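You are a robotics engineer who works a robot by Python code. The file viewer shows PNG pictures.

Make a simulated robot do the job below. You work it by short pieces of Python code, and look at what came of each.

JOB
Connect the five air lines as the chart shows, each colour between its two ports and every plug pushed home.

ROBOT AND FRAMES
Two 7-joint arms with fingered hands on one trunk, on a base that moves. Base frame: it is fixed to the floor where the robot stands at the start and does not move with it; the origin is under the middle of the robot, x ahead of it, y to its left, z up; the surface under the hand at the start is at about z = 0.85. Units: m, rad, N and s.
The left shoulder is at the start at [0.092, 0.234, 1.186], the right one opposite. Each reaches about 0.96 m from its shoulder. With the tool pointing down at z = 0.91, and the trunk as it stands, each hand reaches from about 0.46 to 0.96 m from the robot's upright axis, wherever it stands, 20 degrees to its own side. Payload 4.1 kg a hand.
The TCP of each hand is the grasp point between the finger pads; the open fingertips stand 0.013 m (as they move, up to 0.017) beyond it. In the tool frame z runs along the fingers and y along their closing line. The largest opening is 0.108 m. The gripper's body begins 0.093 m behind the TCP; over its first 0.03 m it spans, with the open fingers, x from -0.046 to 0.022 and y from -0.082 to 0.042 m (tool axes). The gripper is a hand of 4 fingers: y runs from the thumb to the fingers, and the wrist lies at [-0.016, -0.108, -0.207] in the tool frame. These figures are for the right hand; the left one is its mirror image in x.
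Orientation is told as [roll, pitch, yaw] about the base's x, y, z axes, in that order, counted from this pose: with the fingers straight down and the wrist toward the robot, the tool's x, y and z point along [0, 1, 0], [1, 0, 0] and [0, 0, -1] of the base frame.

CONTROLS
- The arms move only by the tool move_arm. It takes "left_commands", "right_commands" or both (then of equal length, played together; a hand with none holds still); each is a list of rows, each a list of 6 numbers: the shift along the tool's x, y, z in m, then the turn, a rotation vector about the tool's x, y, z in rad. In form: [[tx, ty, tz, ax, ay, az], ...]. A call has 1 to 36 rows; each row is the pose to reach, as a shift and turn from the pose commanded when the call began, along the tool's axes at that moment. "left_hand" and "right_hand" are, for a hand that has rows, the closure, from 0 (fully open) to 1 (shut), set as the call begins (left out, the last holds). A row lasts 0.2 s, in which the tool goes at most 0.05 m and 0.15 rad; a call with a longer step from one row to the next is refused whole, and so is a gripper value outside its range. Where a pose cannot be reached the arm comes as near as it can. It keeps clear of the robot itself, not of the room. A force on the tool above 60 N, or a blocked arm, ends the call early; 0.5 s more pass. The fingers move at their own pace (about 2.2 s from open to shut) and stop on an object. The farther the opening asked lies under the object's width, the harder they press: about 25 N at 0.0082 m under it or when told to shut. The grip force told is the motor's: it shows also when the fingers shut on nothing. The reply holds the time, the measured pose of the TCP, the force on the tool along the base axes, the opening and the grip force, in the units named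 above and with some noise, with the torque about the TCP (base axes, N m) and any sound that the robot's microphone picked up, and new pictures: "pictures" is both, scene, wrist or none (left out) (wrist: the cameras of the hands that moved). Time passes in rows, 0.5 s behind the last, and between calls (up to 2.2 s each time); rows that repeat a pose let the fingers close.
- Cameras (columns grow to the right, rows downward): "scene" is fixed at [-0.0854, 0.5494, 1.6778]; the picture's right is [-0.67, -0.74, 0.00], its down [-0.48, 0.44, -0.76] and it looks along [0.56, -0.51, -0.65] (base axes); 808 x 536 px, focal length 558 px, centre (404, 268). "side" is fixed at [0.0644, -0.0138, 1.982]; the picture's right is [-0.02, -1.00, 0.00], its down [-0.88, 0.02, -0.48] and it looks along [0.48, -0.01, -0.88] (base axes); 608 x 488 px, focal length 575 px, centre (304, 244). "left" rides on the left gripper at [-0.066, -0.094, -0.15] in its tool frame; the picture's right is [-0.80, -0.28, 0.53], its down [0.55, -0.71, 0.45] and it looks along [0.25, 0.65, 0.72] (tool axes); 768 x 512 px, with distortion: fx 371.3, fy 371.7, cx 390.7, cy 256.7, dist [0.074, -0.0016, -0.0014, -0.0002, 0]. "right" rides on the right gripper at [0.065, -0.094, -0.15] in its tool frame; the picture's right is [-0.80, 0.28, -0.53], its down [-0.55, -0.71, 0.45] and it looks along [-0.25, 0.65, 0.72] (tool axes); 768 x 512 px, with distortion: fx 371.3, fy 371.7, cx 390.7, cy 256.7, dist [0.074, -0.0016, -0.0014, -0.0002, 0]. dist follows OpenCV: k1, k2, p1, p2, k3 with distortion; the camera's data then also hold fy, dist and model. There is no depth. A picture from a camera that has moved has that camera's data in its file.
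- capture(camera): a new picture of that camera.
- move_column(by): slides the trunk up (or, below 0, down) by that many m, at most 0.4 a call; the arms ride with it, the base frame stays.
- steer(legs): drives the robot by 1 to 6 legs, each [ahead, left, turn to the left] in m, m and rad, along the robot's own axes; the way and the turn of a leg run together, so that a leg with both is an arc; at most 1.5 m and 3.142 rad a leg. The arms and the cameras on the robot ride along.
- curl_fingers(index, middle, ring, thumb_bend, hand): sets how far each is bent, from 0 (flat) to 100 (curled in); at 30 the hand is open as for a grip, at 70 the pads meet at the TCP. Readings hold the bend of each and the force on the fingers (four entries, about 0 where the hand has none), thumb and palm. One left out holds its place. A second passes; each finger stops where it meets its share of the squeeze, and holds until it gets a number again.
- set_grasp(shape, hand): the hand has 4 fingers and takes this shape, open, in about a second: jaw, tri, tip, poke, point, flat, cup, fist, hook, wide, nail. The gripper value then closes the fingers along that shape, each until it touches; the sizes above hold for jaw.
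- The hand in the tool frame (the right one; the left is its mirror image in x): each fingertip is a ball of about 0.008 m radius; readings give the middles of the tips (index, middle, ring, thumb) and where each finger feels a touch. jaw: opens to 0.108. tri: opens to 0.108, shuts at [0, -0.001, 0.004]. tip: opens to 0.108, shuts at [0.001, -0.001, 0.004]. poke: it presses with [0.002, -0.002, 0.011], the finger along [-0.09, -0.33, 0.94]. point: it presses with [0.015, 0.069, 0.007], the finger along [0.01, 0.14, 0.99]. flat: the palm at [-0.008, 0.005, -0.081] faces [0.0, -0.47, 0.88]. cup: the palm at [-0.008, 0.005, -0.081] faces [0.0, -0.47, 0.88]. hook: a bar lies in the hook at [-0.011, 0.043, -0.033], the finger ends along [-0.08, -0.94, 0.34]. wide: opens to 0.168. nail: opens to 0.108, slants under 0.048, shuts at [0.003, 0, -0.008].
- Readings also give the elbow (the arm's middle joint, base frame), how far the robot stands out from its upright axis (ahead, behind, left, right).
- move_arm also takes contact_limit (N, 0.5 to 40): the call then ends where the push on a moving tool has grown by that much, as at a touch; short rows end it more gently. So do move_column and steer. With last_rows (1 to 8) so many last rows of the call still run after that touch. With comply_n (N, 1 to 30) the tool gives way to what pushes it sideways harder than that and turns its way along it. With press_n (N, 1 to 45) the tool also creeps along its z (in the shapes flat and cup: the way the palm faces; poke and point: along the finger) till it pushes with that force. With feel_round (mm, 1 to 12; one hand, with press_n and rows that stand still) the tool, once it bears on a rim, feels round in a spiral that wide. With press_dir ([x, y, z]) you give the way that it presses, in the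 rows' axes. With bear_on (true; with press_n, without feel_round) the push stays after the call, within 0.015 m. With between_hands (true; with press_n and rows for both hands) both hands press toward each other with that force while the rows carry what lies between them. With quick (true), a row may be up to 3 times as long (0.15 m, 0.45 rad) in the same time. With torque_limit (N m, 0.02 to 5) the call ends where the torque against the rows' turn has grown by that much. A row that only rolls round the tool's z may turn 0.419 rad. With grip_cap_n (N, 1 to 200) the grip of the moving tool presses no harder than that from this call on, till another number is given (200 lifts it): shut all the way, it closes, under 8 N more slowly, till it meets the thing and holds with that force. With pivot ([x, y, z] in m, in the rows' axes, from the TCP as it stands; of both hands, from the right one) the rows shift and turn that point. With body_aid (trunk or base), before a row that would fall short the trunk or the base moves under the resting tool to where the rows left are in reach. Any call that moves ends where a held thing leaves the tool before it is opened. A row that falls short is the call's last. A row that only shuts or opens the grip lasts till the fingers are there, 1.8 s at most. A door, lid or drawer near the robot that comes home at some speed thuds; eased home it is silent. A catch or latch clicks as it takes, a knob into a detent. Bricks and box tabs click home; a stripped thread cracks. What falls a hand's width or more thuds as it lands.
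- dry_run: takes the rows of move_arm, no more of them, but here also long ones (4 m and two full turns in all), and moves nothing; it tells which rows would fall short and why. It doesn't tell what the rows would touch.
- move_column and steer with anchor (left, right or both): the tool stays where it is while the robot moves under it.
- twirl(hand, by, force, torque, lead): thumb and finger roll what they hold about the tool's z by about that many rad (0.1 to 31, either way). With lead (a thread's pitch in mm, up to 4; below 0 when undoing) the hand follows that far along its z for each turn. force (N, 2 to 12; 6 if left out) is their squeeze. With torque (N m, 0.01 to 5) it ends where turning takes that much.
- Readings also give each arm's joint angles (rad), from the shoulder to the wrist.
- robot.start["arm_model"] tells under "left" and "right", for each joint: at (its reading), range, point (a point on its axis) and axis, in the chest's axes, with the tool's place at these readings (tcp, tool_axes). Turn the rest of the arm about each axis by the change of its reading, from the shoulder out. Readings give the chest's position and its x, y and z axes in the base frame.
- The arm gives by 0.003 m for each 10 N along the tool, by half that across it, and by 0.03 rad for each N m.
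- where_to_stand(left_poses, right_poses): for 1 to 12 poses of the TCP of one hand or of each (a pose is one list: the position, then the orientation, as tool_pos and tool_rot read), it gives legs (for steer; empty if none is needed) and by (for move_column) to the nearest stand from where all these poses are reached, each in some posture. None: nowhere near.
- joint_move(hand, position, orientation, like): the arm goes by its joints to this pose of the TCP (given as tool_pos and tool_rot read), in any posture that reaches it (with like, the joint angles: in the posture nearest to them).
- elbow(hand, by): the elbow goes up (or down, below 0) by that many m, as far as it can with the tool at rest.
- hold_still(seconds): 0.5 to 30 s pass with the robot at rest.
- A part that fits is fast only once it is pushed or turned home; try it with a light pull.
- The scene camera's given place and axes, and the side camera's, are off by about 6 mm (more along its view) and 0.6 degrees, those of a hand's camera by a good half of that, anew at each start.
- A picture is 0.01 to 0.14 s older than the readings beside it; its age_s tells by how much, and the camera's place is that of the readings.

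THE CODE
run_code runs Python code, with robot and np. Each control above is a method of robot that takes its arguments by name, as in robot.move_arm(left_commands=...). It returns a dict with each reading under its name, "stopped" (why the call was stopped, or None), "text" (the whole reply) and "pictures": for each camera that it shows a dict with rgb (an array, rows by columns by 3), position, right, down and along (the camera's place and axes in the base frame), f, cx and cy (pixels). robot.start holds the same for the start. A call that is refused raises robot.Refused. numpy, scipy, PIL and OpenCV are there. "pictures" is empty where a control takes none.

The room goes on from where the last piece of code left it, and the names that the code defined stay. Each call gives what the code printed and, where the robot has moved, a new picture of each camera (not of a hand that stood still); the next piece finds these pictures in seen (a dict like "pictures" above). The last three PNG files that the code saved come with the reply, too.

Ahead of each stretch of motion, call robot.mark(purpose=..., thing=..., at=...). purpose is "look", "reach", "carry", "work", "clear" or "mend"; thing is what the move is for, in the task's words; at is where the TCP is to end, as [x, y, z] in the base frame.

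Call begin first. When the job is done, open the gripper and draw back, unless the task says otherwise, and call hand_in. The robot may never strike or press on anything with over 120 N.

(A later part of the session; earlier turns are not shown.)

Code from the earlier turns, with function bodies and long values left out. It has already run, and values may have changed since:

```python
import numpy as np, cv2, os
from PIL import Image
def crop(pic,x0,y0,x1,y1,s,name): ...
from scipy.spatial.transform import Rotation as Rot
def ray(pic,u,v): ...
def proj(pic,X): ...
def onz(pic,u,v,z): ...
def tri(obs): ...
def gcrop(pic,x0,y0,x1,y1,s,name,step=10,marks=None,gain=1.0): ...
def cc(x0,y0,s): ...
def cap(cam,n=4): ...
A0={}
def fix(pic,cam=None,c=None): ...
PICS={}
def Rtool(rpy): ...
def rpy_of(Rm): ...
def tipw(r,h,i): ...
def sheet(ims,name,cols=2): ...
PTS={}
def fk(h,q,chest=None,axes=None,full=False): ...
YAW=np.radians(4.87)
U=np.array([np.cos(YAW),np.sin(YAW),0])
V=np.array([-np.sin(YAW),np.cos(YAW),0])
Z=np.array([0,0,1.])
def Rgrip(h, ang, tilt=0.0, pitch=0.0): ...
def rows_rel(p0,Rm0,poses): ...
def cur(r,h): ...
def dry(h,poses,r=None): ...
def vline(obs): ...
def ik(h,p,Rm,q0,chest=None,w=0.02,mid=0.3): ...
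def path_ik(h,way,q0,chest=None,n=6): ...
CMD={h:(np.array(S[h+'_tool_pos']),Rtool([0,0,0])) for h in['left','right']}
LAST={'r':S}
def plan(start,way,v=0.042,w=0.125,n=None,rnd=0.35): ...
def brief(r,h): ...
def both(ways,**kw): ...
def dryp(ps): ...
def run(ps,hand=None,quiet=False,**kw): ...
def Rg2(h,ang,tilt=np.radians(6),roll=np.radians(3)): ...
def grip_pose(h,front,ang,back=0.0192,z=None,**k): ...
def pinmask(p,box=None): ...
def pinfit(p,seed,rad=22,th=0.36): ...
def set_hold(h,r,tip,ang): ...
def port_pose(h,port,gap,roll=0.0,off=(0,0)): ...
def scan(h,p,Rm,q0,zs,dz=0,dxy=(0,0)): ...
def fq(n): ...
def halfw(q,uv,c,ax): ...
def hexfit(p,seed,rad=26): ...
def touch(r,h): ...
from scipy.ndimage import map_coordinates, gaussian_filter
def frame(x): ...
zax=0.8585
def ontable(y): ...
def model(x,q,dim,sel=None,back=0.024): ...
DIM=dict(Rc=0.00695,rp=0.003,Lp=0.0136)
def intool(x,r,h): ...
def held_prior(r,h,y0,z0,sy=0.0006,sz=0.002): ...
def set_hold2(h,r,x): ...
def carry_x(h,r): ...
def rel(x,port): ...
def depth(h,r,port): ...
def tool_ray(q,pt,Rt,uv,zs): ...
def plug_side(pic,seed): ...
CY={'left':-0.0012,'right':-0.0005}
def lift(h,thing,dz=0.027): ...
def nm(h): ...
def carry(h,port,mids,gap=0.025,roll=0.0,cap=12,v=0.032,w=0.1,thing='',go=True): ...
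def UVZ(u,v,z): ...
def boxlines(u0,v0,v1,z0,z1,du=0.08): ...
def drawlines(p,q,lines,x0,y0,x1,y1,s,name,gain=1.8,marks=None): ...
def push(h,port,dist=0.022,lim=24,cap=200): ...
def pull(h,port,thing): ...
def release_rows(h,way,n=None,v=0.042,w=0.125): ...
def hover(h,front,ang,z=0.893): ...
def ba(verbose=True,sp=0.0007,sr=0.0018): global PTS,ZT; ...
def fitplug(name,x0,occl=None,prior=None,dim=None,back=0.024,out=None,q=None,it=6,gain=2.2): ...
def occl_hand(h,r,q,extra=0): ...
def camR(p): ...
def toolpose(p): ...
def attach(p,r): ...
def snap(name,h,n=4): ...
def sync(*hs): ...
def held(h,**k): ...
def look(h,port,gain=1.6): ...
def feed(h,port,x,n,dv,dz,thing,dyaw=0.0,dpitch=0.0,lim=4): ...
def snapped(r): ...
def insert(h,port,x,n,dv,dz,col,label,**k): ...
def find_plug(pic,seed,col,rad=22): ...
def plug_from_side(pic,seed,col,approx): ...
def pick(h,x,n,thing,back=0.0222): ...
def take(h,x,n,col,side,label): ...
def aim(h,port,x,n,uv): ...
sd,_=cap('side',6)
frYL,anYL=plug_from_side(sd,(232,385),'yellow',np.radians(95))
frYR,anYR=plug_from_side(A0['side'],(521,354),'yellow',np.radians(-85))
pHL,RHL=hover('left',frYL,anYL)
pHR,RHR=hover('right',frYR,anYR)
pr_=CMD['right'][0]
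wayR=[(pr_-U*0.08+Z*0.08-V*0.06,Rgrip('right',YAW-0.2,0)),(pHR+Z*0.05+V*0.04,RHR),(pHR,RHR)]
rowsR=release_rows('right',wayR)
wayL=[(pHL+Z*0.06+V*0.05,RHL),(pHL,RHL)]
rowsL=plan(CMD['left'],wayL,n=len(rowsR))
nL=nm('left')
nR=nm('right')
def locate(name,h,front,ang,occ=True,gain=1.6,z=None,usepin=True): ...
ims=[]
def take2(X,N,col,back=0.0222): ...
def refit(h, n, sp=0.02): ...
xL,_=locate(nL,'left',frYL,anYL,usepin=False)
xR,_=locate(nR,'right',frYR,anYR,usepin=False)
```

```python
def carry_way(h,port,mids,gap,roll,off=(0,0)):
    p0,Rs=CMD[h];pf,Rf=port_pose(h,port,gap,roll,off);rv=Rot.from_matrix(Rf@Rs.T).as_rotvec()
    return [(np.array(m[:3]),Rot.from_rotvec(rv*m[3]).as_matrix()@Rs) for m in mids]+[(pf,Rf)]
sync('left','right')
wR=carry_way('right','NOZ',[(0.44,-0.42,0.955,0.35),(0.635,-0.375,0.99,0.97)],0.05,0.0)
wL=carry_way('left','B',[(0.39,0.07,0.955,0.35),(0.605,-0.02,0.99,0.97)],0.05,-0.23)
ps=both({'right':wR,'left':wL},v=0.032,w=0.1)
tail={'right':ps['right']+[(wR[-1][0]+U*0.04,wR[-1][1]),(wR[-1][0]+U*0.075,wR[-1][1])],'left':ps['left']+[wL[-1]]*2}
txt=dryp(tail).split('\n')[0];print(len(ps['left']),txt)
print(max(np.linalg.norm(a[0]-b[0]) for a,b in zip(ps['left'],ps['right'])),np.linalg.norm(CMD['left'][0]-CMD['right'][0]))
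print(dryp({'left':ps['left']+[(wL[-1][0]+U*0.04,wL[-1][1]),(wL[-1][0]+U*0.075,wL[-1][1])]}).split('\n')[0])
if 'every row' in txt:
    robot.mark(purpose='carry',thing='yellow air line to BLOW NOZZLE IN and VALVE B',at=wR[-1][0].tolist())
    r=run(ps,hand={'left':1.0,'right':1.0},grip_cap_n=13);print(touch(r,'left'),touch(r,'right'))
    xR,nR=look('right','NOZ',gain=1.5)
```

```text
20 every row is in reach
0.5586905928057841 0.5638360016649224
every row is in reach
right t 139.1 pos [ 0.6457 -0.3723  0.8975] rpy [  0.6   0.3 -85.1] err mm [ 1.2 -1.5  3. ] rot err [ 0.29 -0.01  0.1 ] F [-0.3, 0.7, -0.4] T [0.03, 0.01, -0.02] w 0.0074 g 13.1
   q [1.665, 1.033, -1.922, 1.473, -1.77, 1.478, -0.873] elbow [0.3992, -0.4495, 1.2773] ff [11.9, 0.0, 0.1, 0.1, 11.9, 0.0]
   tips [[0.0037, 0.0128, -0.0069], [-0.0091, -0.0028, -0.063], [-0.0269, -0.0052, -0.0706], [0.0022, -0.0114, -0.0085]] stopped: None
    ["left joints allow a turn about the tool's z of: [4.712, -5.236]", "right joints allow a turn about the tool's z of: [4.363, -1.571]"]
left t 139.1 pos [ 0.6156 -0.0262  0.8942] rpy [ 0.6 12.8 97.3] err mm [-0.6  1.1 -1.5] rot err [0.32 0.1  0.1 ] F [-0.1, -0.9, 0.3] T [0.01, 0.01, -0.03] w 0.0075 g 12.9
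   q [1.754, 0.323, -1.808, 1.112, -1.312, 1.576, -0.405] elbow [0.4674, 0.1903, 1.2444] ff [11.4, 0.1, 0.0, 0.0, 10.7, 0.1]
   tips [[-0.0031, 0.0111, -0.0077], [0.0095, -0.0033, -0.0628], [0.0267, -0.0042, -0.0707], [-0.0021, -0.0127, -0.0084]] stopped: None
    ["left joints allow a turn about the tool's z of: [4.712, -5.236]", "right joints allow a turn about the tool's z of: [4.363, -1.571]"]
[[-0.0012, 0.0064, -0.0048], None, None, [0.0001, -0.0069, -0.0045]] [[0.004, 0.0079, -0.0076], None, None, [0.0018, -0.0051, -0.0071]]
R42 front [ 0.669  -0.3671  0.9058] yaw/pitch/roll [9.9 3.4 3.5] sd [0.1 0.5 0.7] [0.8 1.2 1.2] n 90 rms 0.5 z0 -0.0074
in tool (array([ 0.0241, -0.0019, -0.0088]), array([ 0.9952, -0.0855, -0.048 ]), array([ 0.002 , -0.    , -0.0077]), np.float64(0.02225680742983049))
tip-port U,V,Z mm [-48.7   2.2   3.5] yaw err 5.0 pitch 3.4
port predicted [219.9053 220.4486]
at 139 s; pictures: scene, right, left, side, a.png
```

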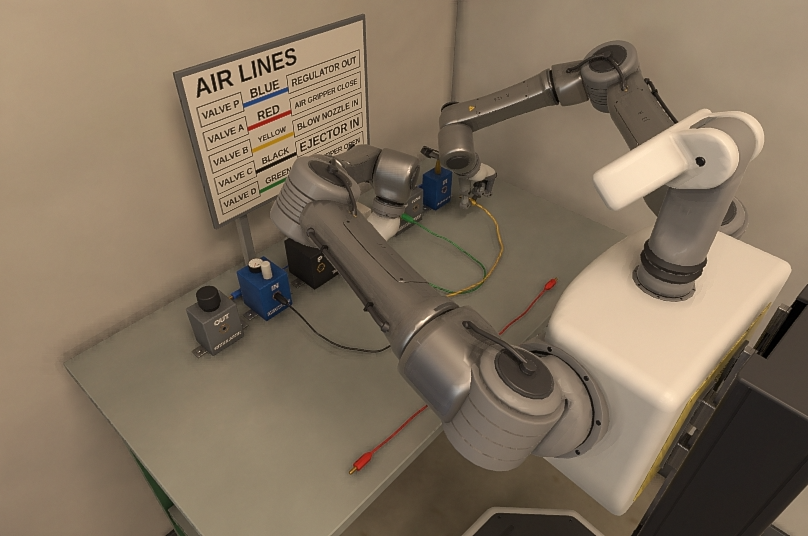

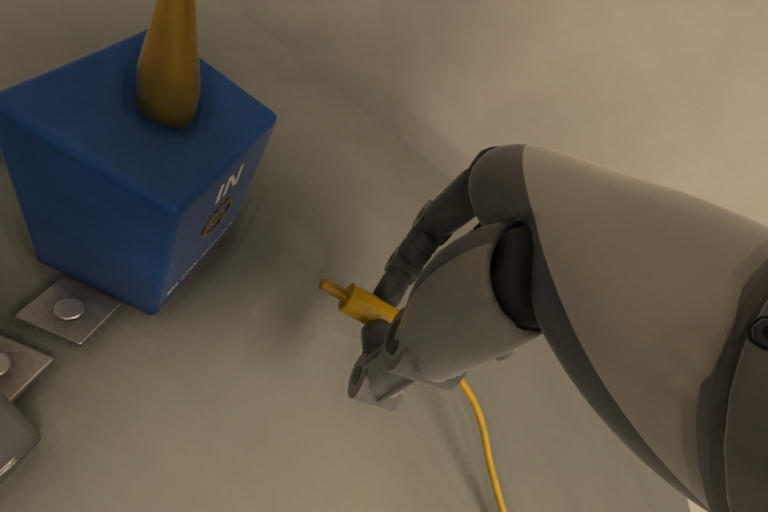

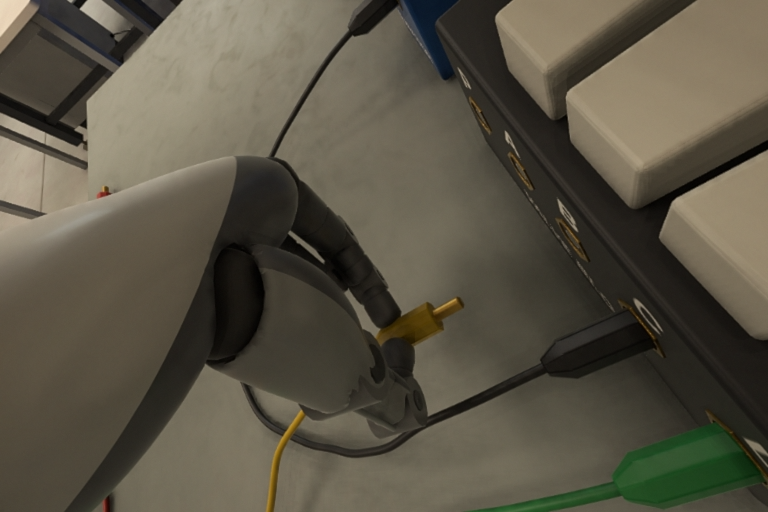

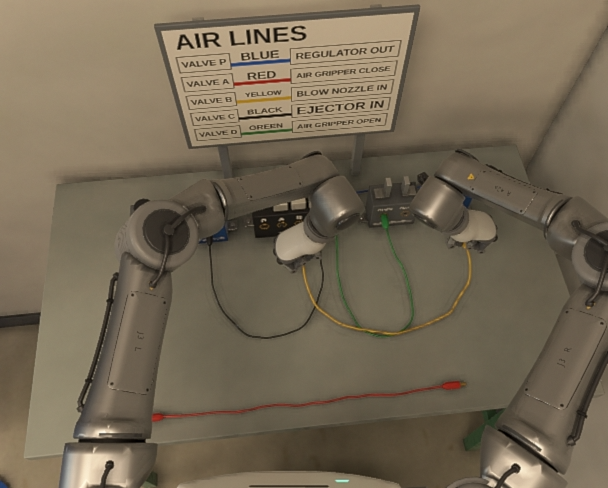

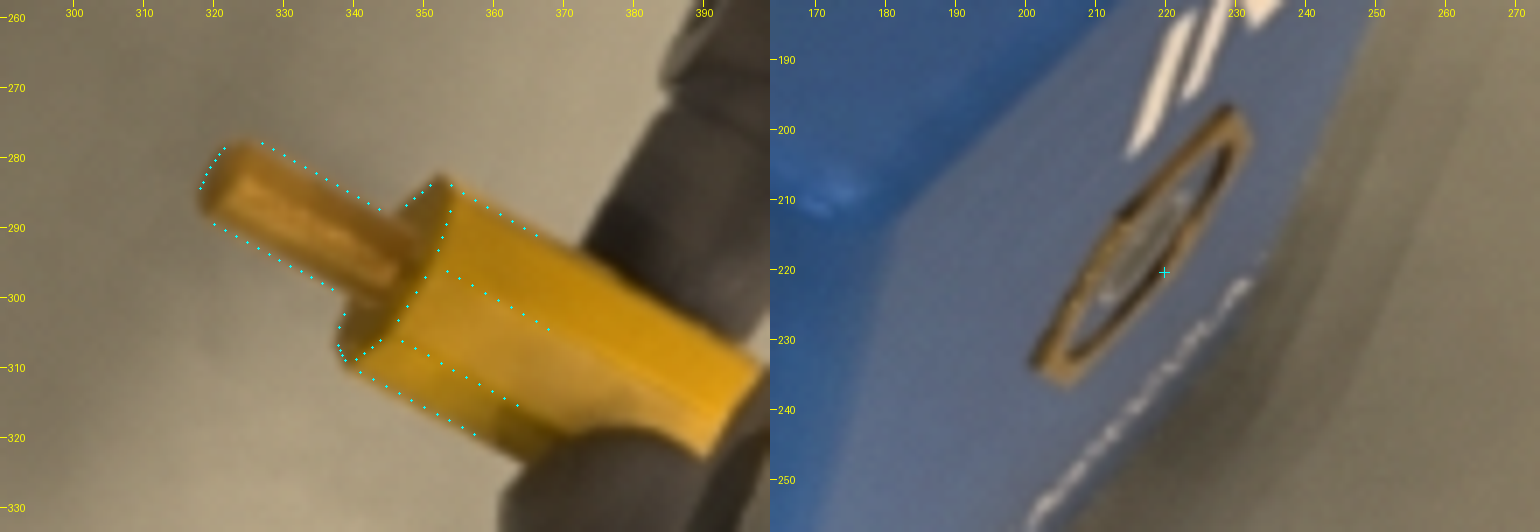

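```python
xR,im,nR=held('right',name=nR,x0=xR,sp=0.025,gain=1.5)
dv,dz=aim('right','NOZ',xR,nR,(216.6,216.7))
r=insert('right','NOZ',xR,nR,dv,dz,'yellow','BLOW NOZZLE IN',dpitch=-xR[4]*0.6,dyaw=(YAW-xR[3])*0.8)
Image.open('a.png').save('c.png')
nL=nm('left');snap(nL,'left');xL,im=refit('left',nL,sp=0.03);rel(xL,'B')
c=proj(fix(PICS[nL]),PTS['B']);sheet([im,gcrop(PICS[nL],c[0]-55,c[1]-38,c[0]+55,c[1]+38,7,None,10,gain=2.2,marks=[c])],'a.png')
```

```text
R42 front [ 0.669  -0.3672  0.9057] yaw/pitch/roll [9.6 2.8 3.6] sd [0.1 0.5 0.7] [0.8 1.2 1.2] n 90 rms 0.51 z0 -0.0074
in tool (array([ 0.0241, -0.0018, -0.0087]), array([ 0.996 , -0.0803, -0.0389]), array([ 0.002 , -0.0001, -0.0078]), np.float64(0.022207895910978753))
port seen-model U,V mm 1.9 -0.7  move V,Z mm -2.7 -3.3
hold tip [ 0.0381 -0.003  -0.0092] ax [ 0.996  -0.0803 -0.0389]
right t 142.7 pos [ 0.696  -0.3677  0.8925] rpy [ -1.1   0.2 -89.3] err mm [0. 0. 0.] rot err [ 0.17  0.05 -0.47] F [-2.4, -0.8, 0.4] T [-0.01, -0.04, -0.02] w 0.0074 g 13.1
   q [1.621, 0.902, -1.892, 1.182, -1.707, 1.508, -0.993] elbow [0.4241, -0.417, 1.254] ff [11.8, 0.0, 0.1, 0.1, 11.7, 0.0]
   tips [[0.0037, 0.0128, -0.0069], [-0.0091, -0.0028, -0.063], [-0.0269, -0.0052, -0.0706], [0.0022, -0.0114, -0.0085]] stopped: stopped in row 16 (right hand): the force on the tool changed by as much as was asked; the commanded pose now lies on the row's line, as far along as the tool got
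    ["right joints allow a turn about the tool's z of: [1.222, -1.745]", "stopped in row 16 (right hand): the force on the tool changed by as much as was asked; the commanded pose now lies on the row's line, as far along as the tool got"]
   tip-port U,V,Z mm [ 2.5 -1.8 -2.1] F(U,V,Z) [-2.5 -0.6  0.4] touch [[0.0036, 0.0076, -0.0081], None, None, [0.0017, -0.0052, -0.0082]]
right t 145.6 pos [ 0.7138 -0.3656  0.8932] rpy [ -1.3   0.1 -89.2] err mm [-4.4 -0.5  0.5] rot err [-0.1   0.19  0.01] F [-17.3, -1.5, 2.2] T [-0.02, -0.08, -0.06] w 0.0047 g 25.4
   q [1.609, 0.855, -1.883, 1.075, -1.7, 1.51, -1.052] elbow [0.4347, -0.3981, 1.2431] ff [20.9, 0.0, 0.0, 0.0, 21.4, 0.1]
   tips [[0.0028, 0.0095, -0.0085], [-0.0091, -0.0028, -0.063], [-0.0269, -0.0052, -0.0706], [0.002, -0.0068, -0.0089]] stopped: None
    ["right joints allow a turn about the tool's z of: [0.873, -1.745]"]
   tip-port U,V,Z mm [20.4 -1.2 -1.5] F(U,V,Z) [-17.4  -0.    2.2] touch [[0.0034, 0.0078, -0.0085], None, None, [0.0036, -0.0039, -0.0072]]
L45 front [ 0.6377 -0.0253  0.8999] yaw/pitch/roll [ 3.8  1.6 -3.4] sd [0.3 0.3 1. ] [0.6 1.3 1.2] n 89 rms 0.44 z0 -0.0023
in tool (array([-0.023 , -0.0024, -0.0051]), array([-0.9978, -0.0627, -0.0222]), array([-0.002 , -0.0011, -0.0046]), np.float64(0.021001303186727244))
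tip-port U,V,Z mm [-51.3   0.6  -2.8] yaw err -1.0 pitch 1.6
at 146 s; pictures: scene, right, side, c.png, a.png
```

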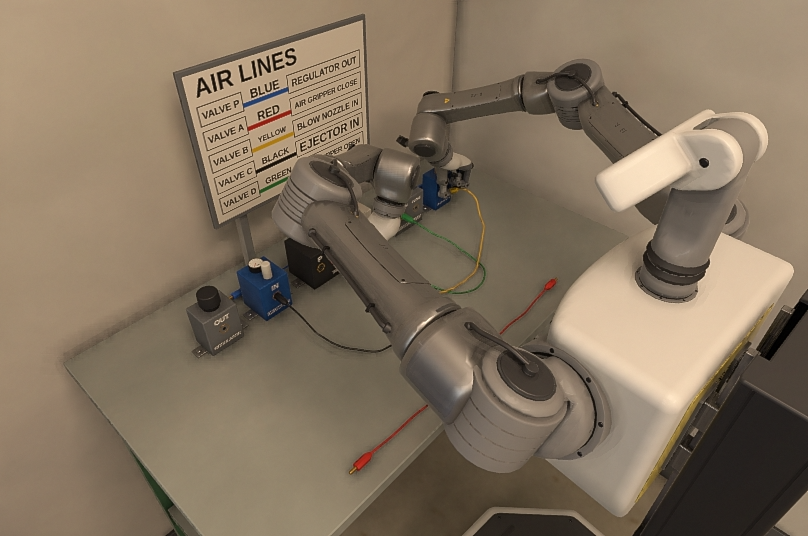

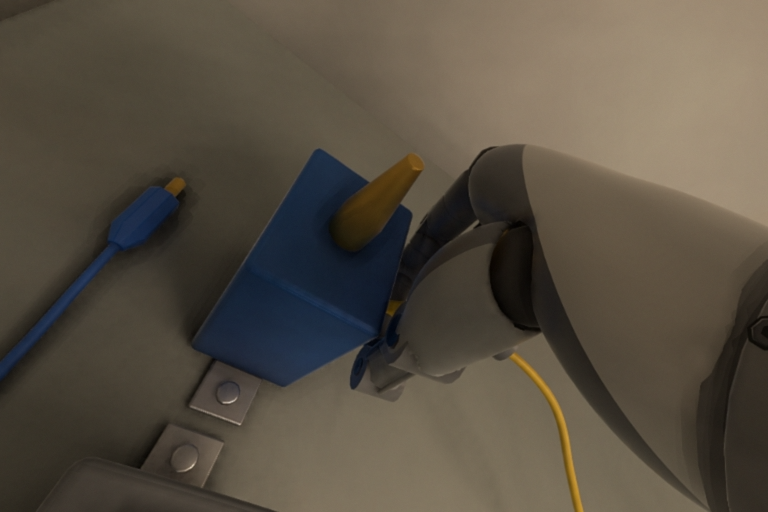

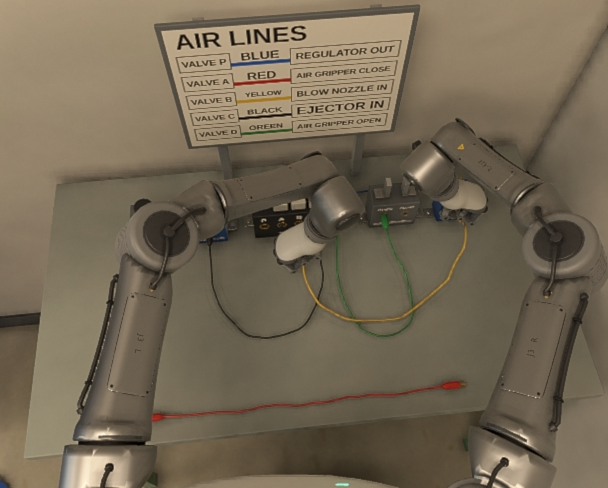

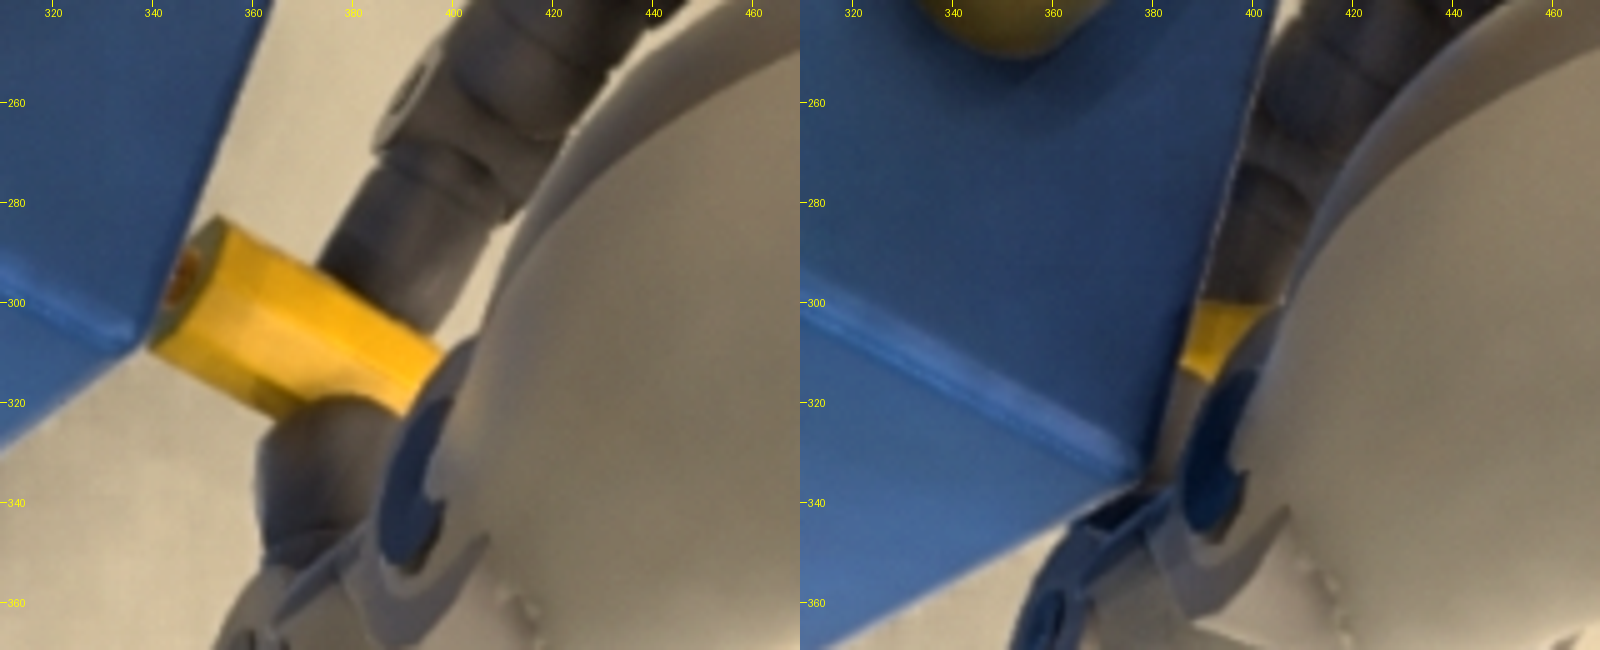

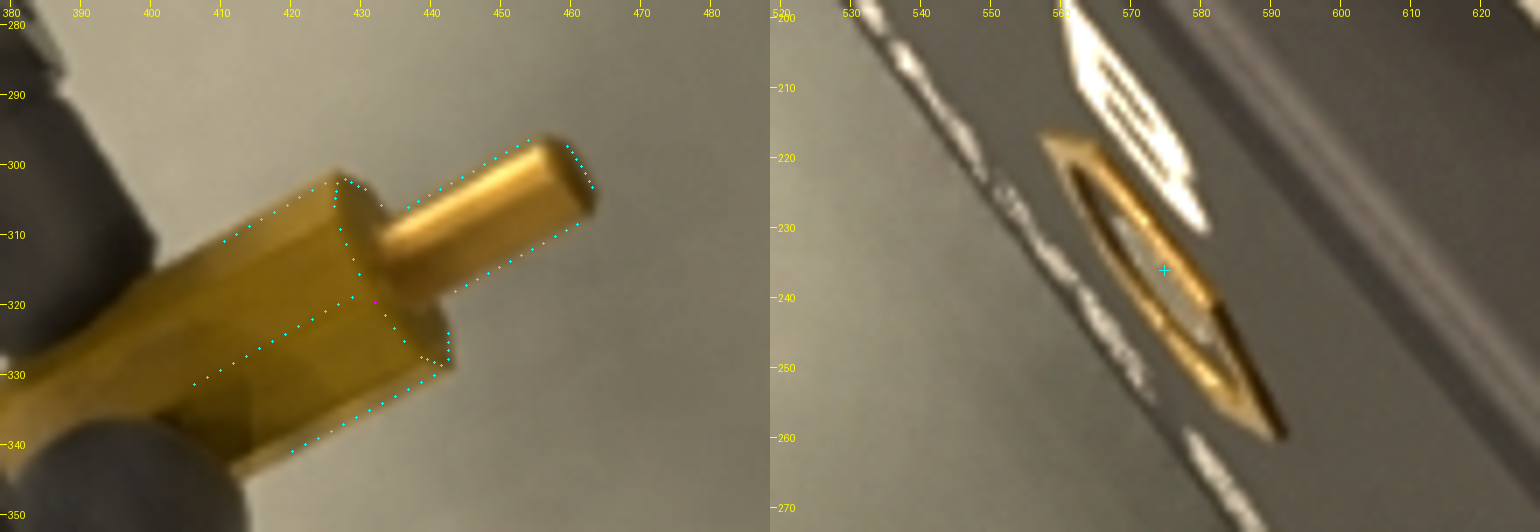

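```python
import inspect
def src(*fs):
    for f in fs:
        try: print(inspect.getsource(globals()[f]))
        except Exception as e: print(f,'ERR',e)
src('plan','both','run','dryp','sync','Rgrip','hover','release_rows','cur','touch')
```

```text
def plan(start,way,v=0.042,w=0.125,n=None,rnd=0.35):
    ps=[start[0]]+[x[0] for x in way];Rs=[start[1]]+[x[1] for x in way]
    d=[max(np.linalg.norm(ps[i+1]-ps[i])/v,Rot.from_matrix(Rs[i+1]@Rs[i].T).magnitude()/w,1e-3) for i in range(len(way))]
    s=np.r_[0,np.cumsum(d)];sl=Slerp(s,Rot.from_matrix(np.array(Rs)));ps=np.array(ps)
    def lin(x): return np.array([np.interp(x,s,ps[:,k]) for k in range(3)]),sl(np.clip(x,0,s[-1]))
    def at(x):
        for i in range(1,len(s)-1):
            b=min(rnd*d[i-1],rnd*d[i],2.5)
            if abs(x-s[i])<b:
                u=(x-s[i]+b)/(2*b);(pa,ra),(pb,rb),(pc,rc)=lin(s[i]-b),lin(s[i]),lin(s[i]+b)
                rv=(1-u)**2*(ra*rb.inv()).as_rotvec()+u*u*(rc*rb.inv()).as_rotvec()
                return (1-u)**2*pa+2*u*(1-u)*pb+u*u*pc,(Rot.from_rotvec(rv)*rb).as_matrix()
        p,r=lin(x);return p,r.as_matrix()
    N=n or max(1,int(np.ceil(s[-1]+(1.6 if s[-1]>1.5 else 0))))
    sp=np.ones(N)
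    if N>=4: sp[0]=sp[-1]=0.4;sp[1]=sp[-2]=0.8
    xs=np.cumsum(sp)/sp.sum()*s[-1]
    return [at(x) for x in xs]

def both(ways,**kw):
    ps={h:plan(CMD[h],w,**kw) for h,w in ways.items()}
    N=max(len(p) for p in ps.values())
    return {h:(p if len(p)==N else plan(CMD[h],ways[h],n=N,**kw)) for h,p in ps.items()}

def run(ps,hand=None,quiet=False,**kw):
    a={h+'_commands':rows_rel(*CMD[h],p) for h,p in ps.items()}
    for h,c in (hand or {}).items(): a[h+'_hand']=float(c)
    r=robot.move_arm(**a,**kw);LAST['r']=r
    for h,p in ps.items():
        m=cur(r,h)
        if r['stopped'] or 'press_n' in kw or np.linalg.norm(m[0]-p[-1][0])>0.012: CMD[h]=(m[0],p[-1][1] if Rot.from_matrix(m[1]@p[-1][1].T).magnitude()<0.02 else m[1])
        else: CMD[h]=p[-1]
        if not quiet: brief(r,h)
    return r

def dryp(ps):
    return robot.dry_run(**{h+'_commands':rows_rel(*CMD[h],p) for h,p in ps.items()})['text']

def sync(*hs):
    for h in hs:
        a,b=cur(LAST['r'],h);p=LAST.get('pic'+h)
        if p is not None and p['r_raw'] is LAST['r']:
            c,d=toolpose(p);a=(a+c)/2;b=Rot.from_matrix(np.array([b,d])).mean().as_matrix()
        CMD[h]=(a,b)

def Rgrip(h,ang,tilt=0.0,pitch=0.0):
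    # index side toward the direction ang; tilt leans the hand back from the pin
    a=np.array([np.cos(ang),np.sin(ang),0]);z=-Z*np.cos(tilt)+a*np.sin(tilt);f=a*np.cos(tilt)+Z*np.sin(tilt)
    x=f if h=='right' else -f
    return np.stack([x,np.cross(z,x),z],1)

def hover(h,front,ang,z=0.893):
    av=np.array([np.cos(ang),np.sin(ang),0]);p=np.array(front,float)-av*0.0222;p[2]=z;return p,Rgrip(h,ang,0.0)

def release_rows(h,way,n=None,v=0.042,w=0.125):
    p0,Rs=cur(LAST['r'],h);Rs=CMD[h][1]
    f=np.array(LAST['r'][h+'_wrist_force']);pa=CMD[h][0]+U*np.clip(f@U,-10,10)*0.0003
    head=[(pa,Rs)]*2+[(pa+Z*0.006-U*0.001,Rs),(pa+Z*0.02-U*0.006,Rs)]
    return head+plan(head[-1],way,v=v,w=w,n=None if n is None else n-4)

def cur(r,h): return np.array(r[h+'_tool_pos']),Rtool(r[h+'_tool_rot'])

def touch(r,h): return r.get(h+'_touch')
at 146 s; pictures: none, as the robot has not moved
```

```python
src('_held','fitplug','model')
print(LAST['r']['text'])
Image.fromarray(PICS['R44']['rgb']).save('a.png')
sheet([gcrop(PICS['R43'],290,220,490,390,4,None,20,gain=1.9),gcrop(PICS['R44'],290,220,490,390,4,None,20,gain=1.9)],'b.png')
s,_=cap('scene',4);Image.fromarray(s['rgb']).resize((1616,1072),Image.BICUBIC).save('c.png')
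```

```text
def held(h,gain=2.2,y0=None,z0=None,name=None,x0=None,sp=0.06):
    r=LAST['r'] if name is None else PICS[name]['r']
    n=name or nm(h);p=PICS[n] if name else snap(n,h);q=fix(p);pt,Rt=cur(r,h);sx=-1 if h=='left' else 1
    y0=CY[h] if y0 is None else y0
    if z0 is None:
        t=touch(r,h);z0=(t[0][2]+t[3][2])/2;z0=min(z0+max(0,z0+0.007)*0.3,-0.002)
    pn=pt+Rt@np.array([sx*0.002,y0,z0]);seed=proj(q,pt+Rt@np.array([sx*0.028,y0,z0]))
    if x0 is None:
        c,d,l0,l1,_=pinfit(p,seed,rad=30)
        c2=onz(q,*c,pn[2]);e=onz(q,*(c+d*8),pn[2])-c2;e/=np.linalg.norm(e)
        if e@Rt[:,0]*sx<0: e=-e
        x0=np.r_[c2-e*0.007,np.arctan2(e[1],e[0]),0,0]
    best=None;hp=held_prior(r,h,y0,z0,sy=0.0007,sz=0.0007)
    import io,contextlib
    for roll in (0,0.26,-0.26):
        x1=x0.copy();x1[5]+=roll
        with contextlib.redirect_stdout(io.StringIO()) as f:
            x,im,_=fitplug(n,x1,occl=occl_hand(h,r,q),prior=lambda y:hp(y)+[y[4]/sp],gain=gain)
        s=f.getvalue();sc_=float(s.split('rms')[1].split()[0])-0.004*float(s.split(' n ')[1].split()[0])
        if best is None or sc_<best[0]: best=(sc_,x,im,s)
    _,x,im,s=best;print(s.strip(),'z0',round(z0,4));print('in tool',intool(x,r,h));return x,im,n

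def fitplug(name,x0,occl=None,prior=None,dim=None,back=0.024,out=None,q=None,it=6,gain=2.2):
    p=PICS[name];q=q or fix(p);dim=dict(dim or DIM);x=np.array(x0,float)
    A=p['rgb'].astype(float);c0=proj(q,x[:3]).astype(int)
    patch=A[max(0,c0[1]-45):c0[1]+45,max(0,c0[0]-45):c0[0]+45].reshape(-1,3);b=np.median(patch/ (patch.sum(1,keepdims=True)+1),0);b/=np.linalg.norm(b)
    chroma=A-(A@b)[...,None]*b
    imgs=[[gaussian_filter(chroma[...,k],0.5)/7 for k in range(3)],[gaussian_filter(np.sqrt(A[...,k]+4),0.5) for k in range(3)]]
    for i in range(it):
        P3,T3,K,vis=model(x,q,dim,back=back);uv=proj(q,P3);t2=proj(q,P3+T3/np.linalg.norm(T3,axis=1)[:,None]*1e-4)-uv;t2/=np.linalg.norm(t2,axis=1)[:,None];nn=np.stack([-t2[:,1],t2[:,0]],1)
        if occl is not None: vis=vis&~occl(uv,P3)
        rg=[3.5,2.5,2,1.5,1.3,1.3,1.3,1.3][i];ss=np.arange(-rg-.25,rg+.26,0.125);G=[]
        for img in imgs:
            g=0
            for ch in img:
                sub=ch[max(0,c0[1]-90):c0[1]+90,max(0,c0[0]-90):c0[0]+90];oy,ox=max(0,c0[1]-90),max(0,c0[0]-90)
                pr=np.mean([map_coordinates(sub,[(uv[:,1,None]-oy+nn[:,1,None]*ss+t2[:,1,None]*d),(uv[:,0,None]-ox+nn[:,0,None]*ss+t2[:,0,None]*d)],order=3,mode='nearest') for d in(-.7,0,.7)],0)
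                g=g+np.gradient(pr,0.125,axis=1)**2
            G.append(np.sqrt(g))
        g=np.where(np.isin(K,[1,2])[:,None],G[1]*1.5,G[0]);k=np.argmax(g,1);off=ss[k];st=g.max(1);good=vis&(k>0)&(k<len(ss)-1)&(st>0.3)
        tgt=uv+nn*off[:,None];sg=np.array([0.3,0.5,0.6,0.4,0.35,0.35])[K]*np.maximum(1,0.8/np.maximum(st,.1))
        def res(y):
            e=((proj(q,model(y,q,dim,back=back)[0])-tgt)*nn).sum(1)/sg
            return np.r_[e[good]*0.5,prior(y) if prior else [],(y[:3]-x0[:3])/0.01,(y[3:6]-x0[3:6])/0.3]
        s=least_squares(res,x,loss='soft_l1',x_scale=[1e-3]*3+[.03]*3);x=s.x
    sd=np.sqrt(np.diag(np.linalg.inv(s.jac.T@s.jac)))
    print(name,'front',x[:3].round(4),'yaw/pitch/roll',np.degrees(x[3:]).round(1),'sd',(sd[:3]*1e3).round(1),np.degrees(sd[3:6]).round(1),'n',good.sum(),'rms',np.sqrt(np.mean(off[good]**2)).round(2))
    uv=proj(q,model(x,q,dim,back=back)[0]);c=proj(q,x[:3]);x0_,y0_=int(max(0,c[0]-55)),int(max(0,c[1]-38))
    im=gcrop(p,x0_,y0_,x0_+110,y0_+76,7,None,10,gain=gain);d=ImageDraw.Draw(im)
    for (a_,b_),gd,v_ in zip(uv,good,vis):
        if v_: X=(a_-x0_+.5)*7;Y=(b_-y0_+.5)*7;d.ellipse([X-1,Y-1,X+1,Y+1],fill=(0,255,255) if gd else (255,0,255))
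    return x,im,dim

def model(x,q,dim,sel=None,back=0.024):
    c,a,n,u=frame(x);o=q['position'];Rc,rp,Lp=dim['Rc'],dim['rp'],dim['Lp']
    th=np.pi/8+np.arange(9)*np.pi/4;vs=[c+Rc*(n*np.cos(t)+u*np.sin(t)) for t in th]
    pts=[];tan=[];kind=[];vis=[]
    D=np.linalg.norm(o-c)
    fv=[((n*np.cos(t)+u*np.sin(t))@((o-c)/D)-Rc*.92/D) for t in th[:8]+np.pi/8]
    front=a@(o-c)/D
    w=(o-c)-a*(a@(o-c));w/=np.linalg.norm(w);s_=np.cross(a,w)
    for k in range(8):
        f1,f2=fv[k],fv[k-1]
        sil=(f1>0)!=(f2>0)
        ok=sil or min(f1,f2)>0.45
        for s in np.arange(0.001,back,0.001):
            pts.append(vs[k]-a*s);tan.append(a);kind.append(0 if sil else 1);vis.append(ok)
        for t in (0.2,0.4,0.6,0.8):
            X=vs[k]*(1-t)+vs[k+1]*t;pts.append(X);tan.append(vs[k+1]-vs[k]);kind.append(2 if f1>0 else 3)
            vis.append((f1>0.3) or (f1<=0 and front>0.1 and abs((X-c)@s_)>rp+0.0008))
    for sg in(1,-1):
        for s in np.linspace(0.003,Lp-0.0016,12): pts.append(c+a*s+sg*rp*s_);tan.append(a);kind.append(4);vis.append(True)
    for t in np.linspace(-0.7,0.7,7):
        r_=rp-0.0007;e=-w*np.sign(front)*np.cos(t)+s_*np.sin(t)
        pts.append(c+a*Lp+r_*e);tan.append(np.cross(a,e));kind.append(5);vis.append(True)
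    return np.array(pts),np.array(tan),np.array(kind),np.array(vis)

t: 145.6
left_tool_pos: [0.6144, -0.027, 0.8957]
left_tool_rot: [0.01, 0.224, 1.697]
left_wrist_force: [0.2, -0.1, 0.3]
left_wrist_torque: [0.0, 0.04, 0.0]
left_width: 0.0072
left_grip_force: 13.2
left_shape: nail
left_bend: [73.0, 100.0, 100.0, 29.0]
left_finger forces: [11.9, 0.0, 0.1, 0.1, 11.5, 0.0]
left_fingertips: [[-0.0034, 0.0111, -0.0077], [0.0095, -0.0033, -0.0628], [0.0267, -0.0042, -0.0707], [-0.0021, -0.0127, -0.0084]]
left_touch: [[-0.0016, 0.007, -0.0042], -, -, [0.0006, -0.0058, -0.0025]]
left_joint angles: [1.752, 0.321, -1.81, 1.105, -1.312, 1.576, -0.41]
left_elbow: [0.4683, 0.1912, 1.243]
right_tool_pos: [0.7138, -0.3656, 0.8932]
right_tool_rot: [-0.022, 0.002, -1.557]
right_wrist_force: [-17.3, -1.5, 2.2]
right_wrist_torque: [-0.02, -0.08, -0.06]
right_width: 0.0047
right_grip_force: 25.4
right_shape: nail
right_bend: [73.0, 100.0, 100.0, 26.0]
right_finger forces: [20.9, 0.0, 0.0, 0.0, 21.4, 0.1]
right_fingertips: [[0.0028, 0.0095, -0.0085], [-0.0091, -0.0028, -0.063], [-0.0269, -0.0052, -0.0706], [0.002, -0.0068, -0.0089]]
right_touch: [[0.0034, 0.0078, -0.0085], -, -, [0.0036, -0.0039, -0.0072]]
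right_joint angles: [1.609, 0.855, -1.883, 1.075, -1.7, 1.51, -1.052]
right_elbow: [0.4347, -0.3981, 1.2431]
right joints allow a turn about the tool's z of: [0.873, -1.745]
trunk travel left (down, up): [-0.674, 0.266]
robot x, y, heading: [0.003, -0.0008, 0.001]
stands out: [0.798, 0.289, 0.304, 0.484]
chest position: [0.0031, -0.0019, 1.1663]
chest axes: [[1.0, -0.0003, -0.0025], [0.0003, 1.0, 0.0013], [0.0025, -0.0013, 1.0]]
at 146 s; pictures: a.png, b.png, c.png
```

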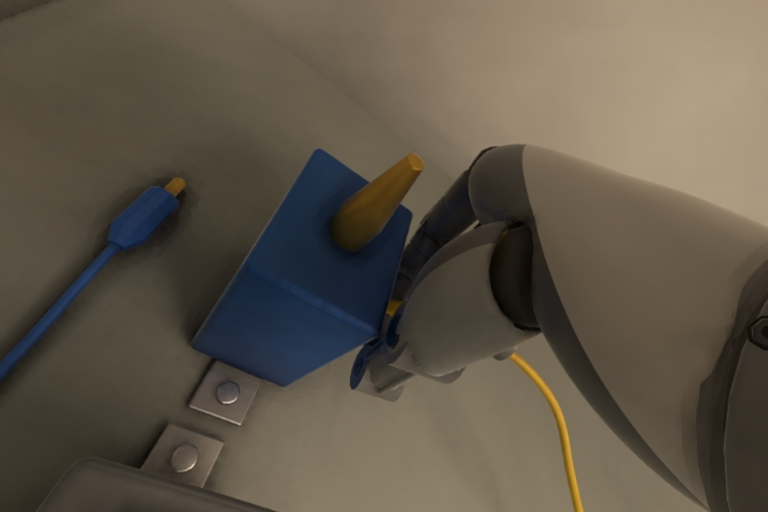

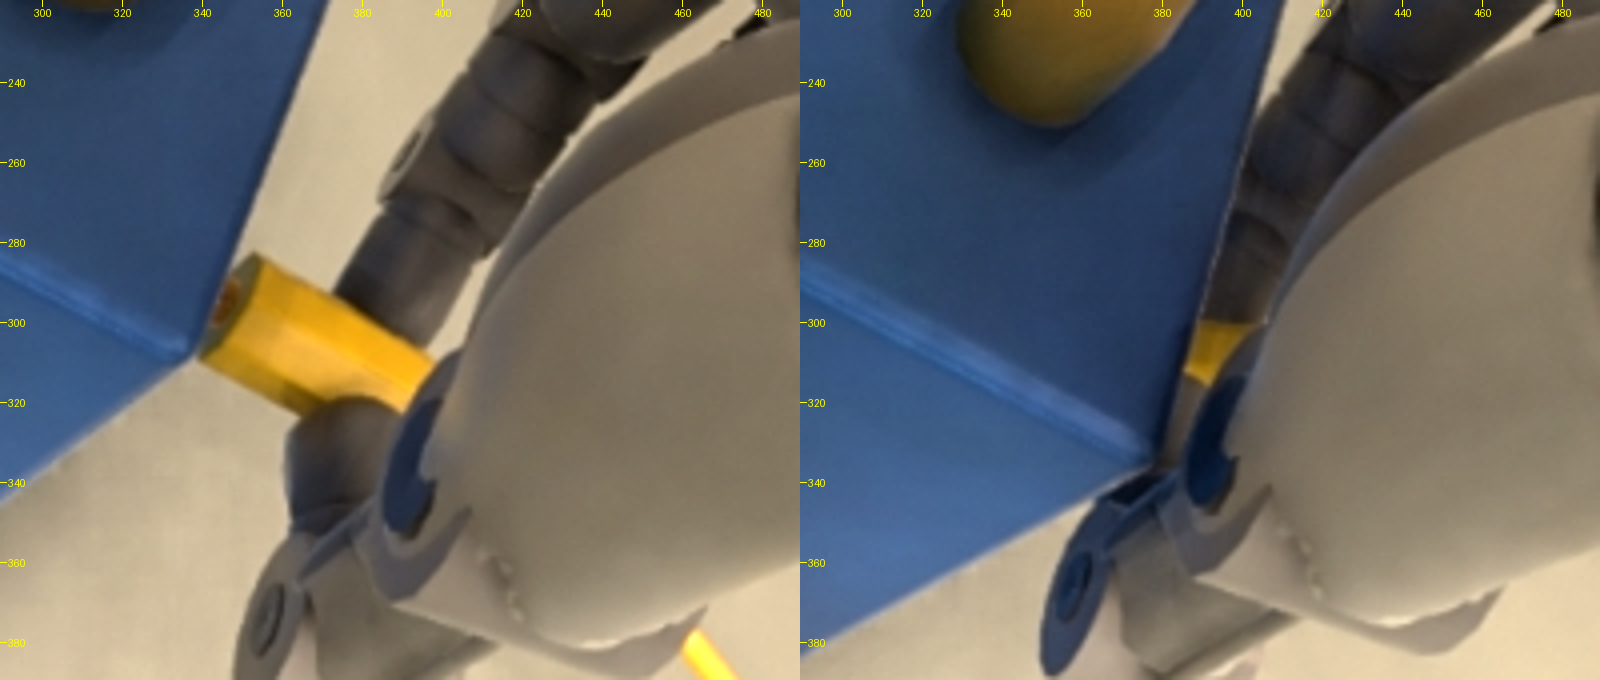

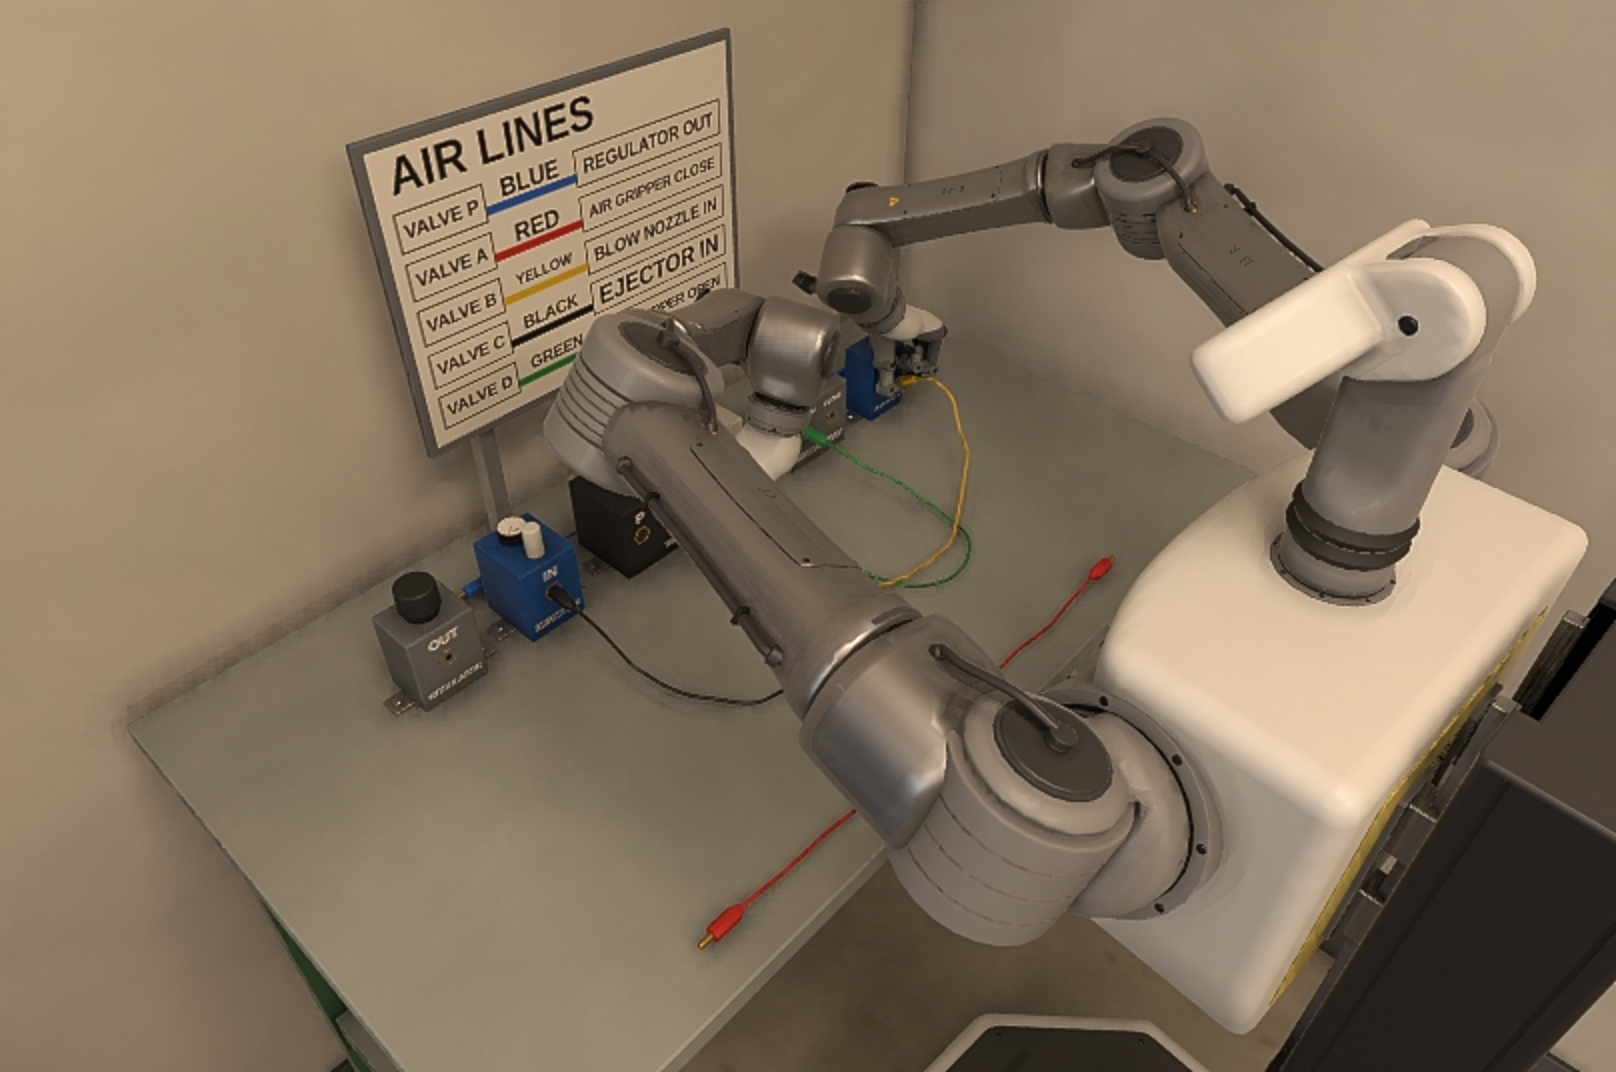

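```python
s,_=cap('scene',12);d,_=cap('side',12)
qs=fix(s);qd=fix(d)
c=proj(qs,PTS['NOZ']);c2=proj(qd,PTS['NOZ']);print(c,c2,proj(qs,cur(LAST['r'],'right')[0]))
gcrop(s,c[0]-30,c[1]-35,c[0]+50,c[1]+30,12,'a.png',10,gain=1.6,marks=[c])
gcrop(d,c2[0]-50,c2[1]-35,c2[0]+50,c2[1]+50,10,'b.png',10,gain=1.6,marks=[c2])
p,_=cap('right',8);gcrop(p,340,260,560,400,6,'c.png',20,gain=2.2)
```

```text
[444.066  189.0711] [454.1764 208.5594] [449.6092 194.7333]
at 146 s; pictures: a.png, b.png, c.png
```

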